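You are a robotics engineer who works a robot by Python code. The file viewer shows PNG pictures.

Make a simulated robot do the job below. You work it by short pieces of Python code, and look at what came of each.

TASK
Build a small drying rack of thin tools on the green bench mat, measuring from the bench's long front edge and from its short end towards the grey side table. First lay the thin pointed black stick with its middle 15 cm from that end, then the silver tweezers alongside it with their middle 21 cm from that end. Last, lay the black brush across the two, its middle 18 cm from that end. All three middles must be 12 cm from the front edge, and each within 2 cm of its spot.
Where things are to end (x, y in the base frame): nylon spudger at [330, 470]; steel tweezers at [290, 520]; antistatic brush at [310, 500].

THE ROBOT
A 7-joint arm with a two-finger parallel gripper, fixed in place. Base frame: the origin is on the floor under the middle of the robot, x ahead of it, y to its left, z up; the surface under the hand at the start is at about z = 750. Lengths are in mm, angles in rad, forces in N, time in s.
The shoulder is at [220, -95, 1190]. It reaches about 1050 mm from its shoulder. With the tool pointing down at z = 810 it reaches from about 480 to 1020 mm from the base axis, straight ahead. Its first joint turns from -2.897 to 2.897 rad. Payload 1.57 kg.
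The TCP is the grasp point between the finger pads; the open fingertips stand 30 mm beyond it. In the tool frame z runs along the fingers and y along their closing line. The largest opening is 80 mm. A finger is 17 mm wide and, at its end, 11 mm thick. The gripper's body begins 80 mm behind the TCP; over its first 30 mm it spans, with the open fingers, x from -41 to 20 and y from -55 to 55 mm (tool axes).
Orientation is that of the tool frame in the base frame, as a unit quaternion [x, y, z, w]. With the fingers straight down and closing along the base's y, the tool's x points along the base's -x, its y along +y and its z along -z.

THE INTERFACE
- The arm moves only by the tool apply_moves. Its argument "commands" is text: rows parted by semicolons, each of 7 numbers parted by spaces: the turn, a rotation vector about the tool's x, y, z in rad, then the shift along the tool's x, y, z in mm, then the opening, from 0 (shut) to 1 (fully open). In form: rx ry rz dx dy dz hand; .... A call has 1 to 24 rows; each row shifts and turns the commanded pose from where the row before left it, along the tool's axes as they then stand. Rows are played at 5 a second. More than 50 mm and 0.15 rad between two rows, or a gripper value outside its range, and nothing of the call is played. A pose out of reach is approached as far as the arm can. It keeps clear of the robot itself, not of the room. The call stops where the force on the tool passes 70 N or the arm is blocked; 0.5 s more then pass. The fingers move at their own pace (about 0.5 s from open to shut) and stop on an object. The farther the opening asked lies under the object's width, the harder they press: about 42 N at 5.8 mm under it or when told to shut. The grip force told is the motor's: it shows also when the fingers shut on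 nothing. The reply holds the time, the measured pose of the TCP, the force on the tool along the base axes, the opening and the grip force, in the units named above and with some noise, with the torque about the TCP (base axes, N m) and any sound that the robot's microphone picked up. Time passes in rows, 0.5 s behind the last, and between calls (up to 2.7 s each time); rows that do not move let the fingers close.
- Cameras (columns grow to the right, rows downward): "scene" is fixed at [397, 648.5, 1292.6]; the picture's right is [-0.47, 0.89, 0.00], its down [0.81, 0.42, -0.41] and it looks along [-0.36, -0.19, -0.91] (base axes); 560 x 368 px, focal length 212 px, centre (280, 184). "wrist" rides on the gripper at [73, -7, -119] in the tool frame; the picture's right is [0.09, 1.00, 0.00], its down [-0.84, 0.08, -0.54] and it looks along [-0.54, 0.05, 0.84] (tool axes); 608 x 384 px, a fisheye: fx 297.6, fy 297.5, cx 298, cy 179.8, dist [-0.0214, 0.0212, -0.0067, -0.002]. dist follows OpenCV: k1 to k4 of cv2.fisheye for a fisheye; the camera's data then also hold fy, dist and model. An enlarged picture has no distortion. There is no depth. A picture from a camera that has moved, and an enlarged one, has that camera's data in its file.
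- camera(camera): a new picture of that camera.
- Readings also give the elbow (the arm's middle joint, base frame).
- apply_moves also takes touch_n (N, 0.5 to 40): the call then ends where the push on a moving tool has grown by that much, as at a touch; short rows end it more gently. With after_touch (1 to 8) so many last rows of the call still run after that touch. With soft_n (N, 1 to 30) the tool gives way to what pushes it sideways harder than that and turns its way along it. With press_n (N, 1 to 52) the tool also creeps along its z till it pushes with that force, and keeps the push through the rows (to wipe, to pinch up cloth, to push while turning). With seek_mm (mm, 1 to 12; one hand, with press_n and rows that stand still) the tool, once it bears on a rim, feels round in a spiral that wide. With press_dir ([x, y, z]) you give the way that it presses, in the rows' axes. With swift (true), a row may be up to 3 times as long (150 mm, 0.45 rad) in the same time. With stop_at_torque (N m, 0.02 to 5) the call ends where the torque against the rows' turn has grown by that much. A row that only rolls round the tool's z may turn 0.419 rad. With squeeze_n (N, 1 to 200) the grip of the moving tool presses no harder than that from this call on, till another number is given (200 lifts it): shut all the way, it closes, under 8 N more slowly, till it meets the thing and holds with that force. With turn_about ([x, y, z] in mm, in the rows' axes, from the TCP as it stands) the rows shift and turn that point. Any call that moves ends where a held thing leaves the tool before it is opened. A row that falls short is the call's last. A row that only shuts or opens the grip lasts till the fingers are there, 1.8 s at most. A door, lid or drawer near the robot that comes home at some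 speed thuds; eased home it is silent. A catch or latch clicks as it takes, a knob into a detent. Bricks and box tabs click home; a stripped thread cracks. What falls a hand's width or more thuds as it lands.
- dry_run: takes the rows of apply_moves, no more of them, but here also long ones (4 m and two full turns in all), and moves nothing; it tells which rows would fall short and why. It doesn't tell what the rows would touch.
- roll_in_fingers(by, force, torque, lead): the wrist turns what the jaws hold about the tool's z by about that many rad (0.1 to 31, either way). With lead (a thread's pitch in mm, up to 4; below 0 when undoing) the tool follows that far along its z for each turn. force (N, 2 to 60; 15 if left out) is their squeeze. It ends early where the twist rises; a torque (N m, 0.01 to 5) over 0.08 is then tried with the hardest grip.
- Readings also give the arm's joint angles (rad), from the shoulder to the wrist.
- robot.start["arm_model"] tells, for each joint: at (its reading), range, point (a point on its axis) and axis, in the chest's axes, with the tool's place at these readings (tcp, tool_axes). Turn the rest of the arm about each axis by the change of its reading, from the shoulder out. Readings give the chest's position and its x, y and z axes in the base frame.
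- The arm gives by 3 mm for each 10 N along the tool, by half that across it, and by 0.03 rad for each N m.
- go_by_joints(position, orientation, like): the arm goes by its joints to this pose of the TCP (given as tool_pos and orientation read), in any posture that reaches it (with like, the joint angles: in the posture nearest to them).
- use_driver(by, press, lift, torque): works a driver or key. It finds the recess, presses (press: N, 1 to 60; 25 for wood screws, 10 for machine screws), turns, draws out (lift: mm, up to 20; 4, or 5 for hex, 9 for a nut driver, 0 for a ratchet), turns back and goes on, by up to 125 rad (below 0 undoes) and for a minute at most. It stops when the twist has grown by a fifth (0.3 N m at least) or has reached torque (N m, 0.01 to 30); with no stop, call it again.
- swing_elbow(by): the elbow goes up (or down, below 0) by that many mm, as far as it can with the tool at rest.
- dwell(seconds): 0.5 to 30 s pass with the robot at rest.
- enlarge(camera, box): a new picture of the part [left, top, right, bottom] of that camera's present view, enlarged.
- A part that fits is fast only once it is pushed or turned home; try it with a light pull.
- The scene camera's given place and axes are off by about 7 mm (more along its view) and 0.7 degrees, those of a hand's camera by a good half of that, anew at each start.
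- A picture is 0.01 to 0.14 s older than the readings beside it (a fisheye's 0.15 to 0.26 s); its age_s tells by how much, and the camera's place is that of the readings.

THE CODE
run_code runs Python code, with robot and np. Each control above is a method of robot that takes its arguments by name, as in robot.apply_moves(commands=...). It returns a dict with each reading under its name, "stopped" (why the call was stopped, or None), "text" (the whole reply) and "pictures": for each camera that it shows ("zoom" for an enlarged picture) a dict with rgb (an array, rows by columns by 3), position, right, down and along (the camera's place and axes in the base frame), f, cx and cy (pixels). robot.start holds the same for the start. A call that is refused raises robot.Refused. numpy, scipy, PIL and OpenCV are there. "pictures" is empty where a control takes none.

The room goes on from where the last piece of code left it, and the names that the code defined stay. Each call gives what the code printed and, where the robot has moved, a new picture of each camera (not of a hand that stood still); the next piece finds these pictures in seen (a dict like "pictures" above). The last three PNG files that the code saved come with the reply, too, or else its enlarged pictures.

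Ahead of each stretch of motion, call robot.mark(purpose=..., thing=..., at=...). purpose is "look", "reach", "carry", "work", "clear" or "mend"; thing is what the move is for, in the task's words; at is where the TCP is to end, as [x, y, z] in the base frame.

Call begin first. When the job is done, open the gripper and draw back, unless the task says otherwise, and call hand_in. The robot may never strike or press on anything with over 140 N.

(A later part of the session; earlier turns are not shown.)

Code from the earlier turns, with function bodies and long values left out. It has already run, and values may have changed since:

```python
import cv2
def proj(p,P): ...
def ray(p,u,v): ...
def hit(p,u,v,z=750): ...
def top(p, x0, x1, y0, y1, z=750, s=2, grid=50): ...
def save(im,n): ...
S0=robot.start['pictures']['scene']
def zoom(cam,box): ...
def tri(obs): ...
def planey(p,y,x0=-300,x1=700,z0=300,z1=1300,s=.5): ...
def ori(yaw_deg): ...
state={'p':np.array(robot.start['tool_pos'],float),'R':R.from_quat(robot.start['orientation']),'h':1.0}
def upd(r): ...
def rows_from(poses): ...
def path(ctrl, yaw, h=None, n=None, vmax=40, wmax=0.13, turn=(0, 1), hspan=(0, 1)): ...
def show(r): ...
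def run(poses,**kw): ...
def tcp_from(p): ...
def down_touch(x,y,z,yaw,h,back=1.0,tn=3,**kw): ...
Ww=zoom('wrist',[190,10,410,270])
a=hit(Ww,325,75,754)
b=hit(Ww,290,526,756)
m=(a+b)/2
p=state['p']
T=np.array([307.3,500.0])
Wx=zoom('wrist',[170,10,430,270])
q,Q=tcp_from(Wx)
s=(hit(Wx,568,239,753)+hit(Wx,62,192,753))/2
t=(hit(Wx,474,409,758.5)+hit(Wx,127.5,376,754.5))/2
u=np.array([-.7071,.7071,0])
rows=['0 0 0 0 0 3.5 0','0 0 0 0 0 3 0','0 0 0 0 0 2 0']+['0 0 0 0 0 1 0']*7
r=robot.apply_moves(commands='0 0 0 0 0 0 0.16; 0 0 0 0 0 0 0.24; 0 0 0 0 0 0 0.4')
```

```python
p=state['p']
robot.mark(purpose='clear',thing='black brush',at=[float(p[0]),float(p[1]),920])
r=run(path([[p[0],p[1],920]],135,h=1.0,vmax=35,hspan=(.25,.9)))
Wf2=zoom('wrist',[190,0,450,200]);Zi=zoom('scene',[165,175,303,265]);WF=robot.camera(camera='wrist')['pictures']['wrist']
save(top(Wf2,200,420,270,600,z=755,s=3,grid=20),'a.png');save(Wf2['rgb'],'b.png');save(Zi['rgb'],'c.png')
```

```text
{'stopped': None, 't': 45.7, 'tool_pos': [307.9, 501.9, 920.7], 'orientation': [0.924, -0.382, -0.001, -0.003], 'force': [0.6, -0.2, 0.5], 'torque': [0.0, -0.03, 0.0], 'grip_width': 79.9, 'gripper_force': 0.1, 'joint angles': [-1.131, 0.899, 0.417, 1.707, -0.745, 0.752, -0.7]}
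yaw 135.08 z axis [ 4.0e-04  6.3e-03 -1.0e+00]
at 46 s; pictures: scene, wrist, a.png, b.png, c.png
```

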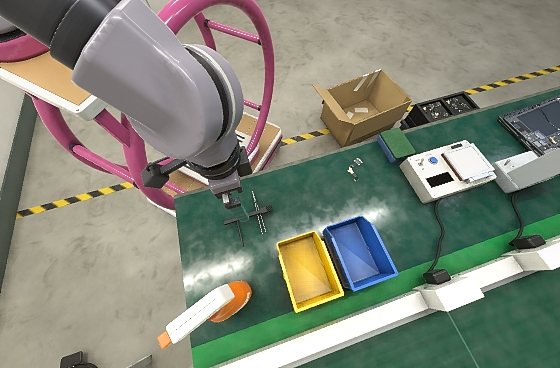

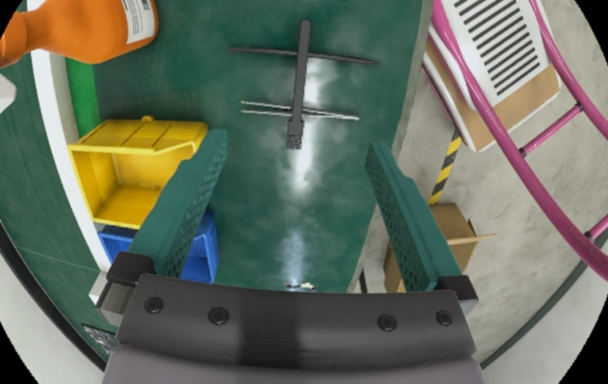

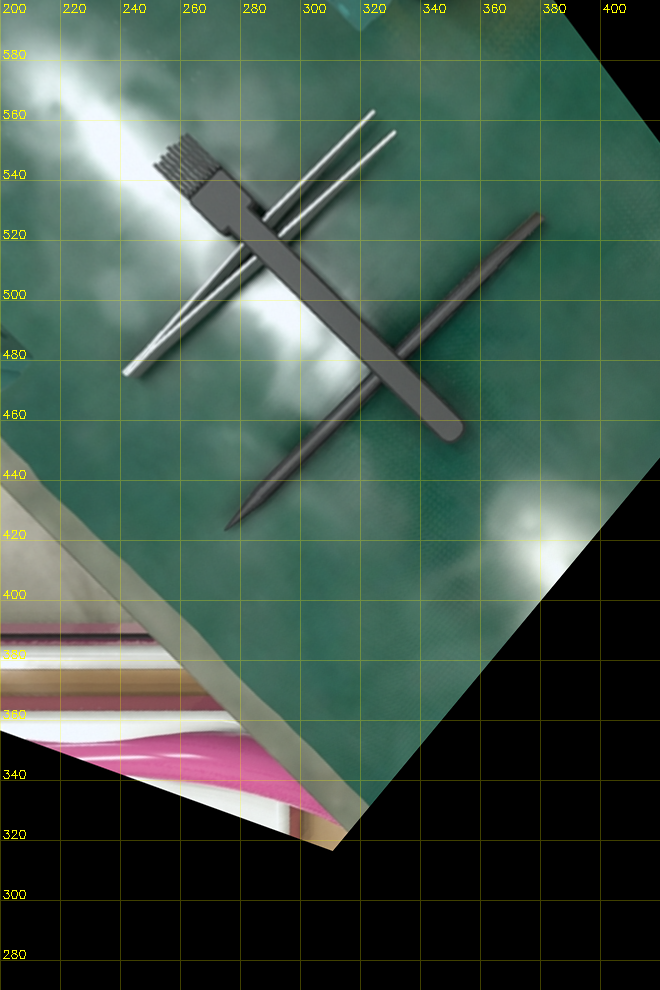

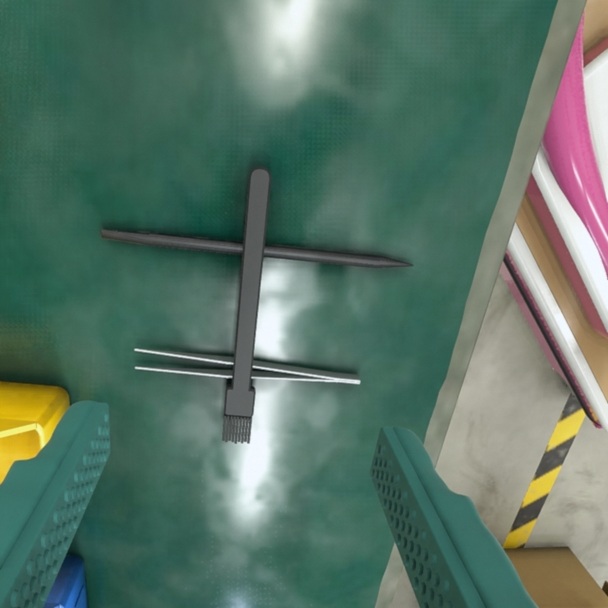

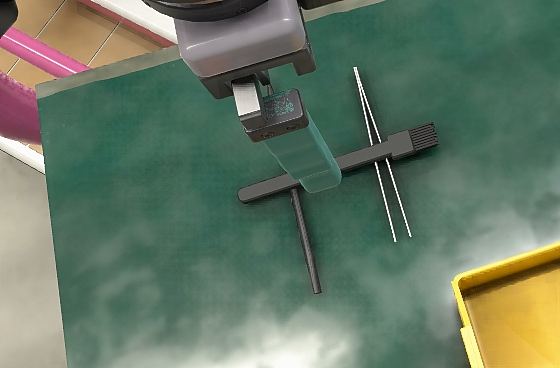

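```python
C=np.array([353.3,287.5]);u=np.array([-.7071,.7071]);n=np.array([.7071,.7071])
M={'stick':(hit(Wf2,413,264,753)+hit(Wf2,102,233,753))/2,'tweezers':(hit(Wf2,360,381,758.5)+hit(Wf2,135,359,754.5))/2,'brush':(hit(Wf2,260.5,168,759)+hit(Wf2,236.5,442,764))/2}
for k,m in M.items(): print(k,m[:2].round(1),'from end',round((m[:2]-C)@u),'from front',round((m[:2]-C)@n))
Cs=hit(Zi,35,85,750);print('scene corner',Cs)
for k,m in {'tweezers':(hit(Zi,355,67,758.5)+hit(Zi,402.5,239,754.5))/2,'brush':(hit(Zi,238,197,759)+hit(Zi,437,134,764))/2}.items(): print('scene',k,round((m-Cs)[:2]@u),round((m-Cs)[:2]@n))
SF=robot.camera(camera='scene')['pictures']['scene']
save(cv2.resize(np.vstack([S0['rgb'][110:,140:],SF['rgb'][110:,140:]]),None,fx=2,fy=2,interpolation=cv2.INTER_CUBIC),'a.png')
```

```text
stick [327.2 475.6] from end 152 from front 115
tweezers [285.3 517.3] from end 211 from front 114
brush [306.2 500.8] from end 184 from front 117
scene corner [348.08852772 293.74033886 750.        ]
scene tweezers 209 114
scene brush 183 118
at 46 s; pictures: a.png
```

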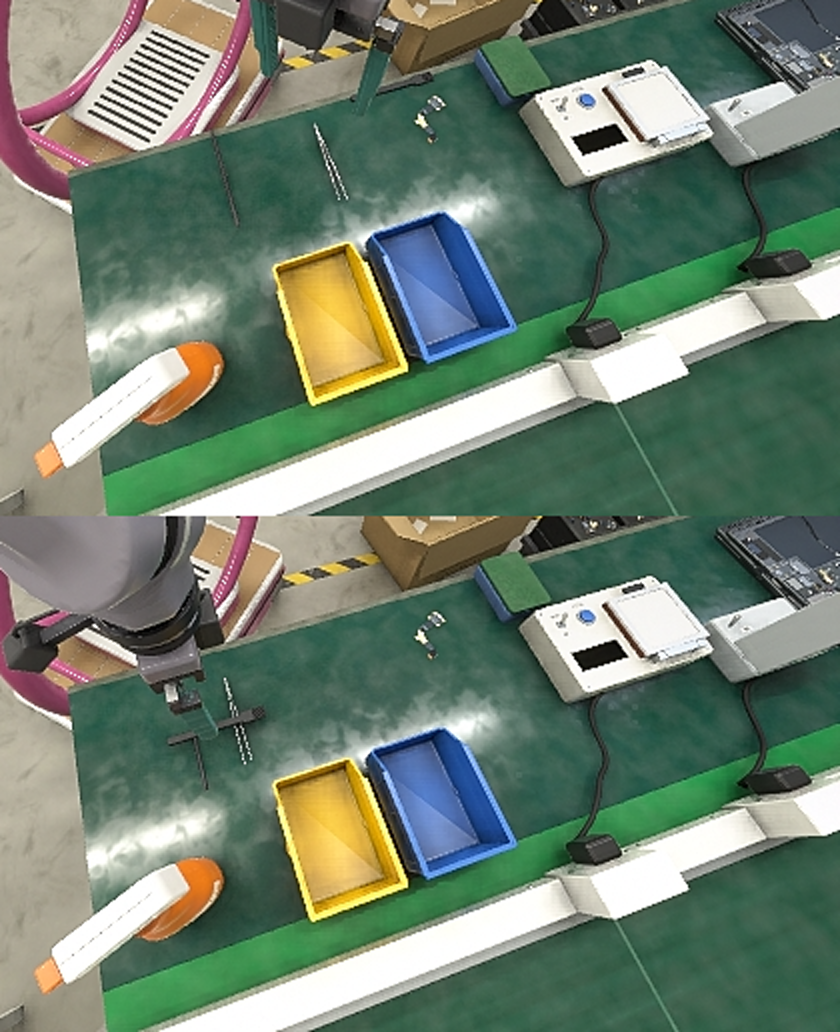

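Request:
hand_in()

```text
Handed in.
```

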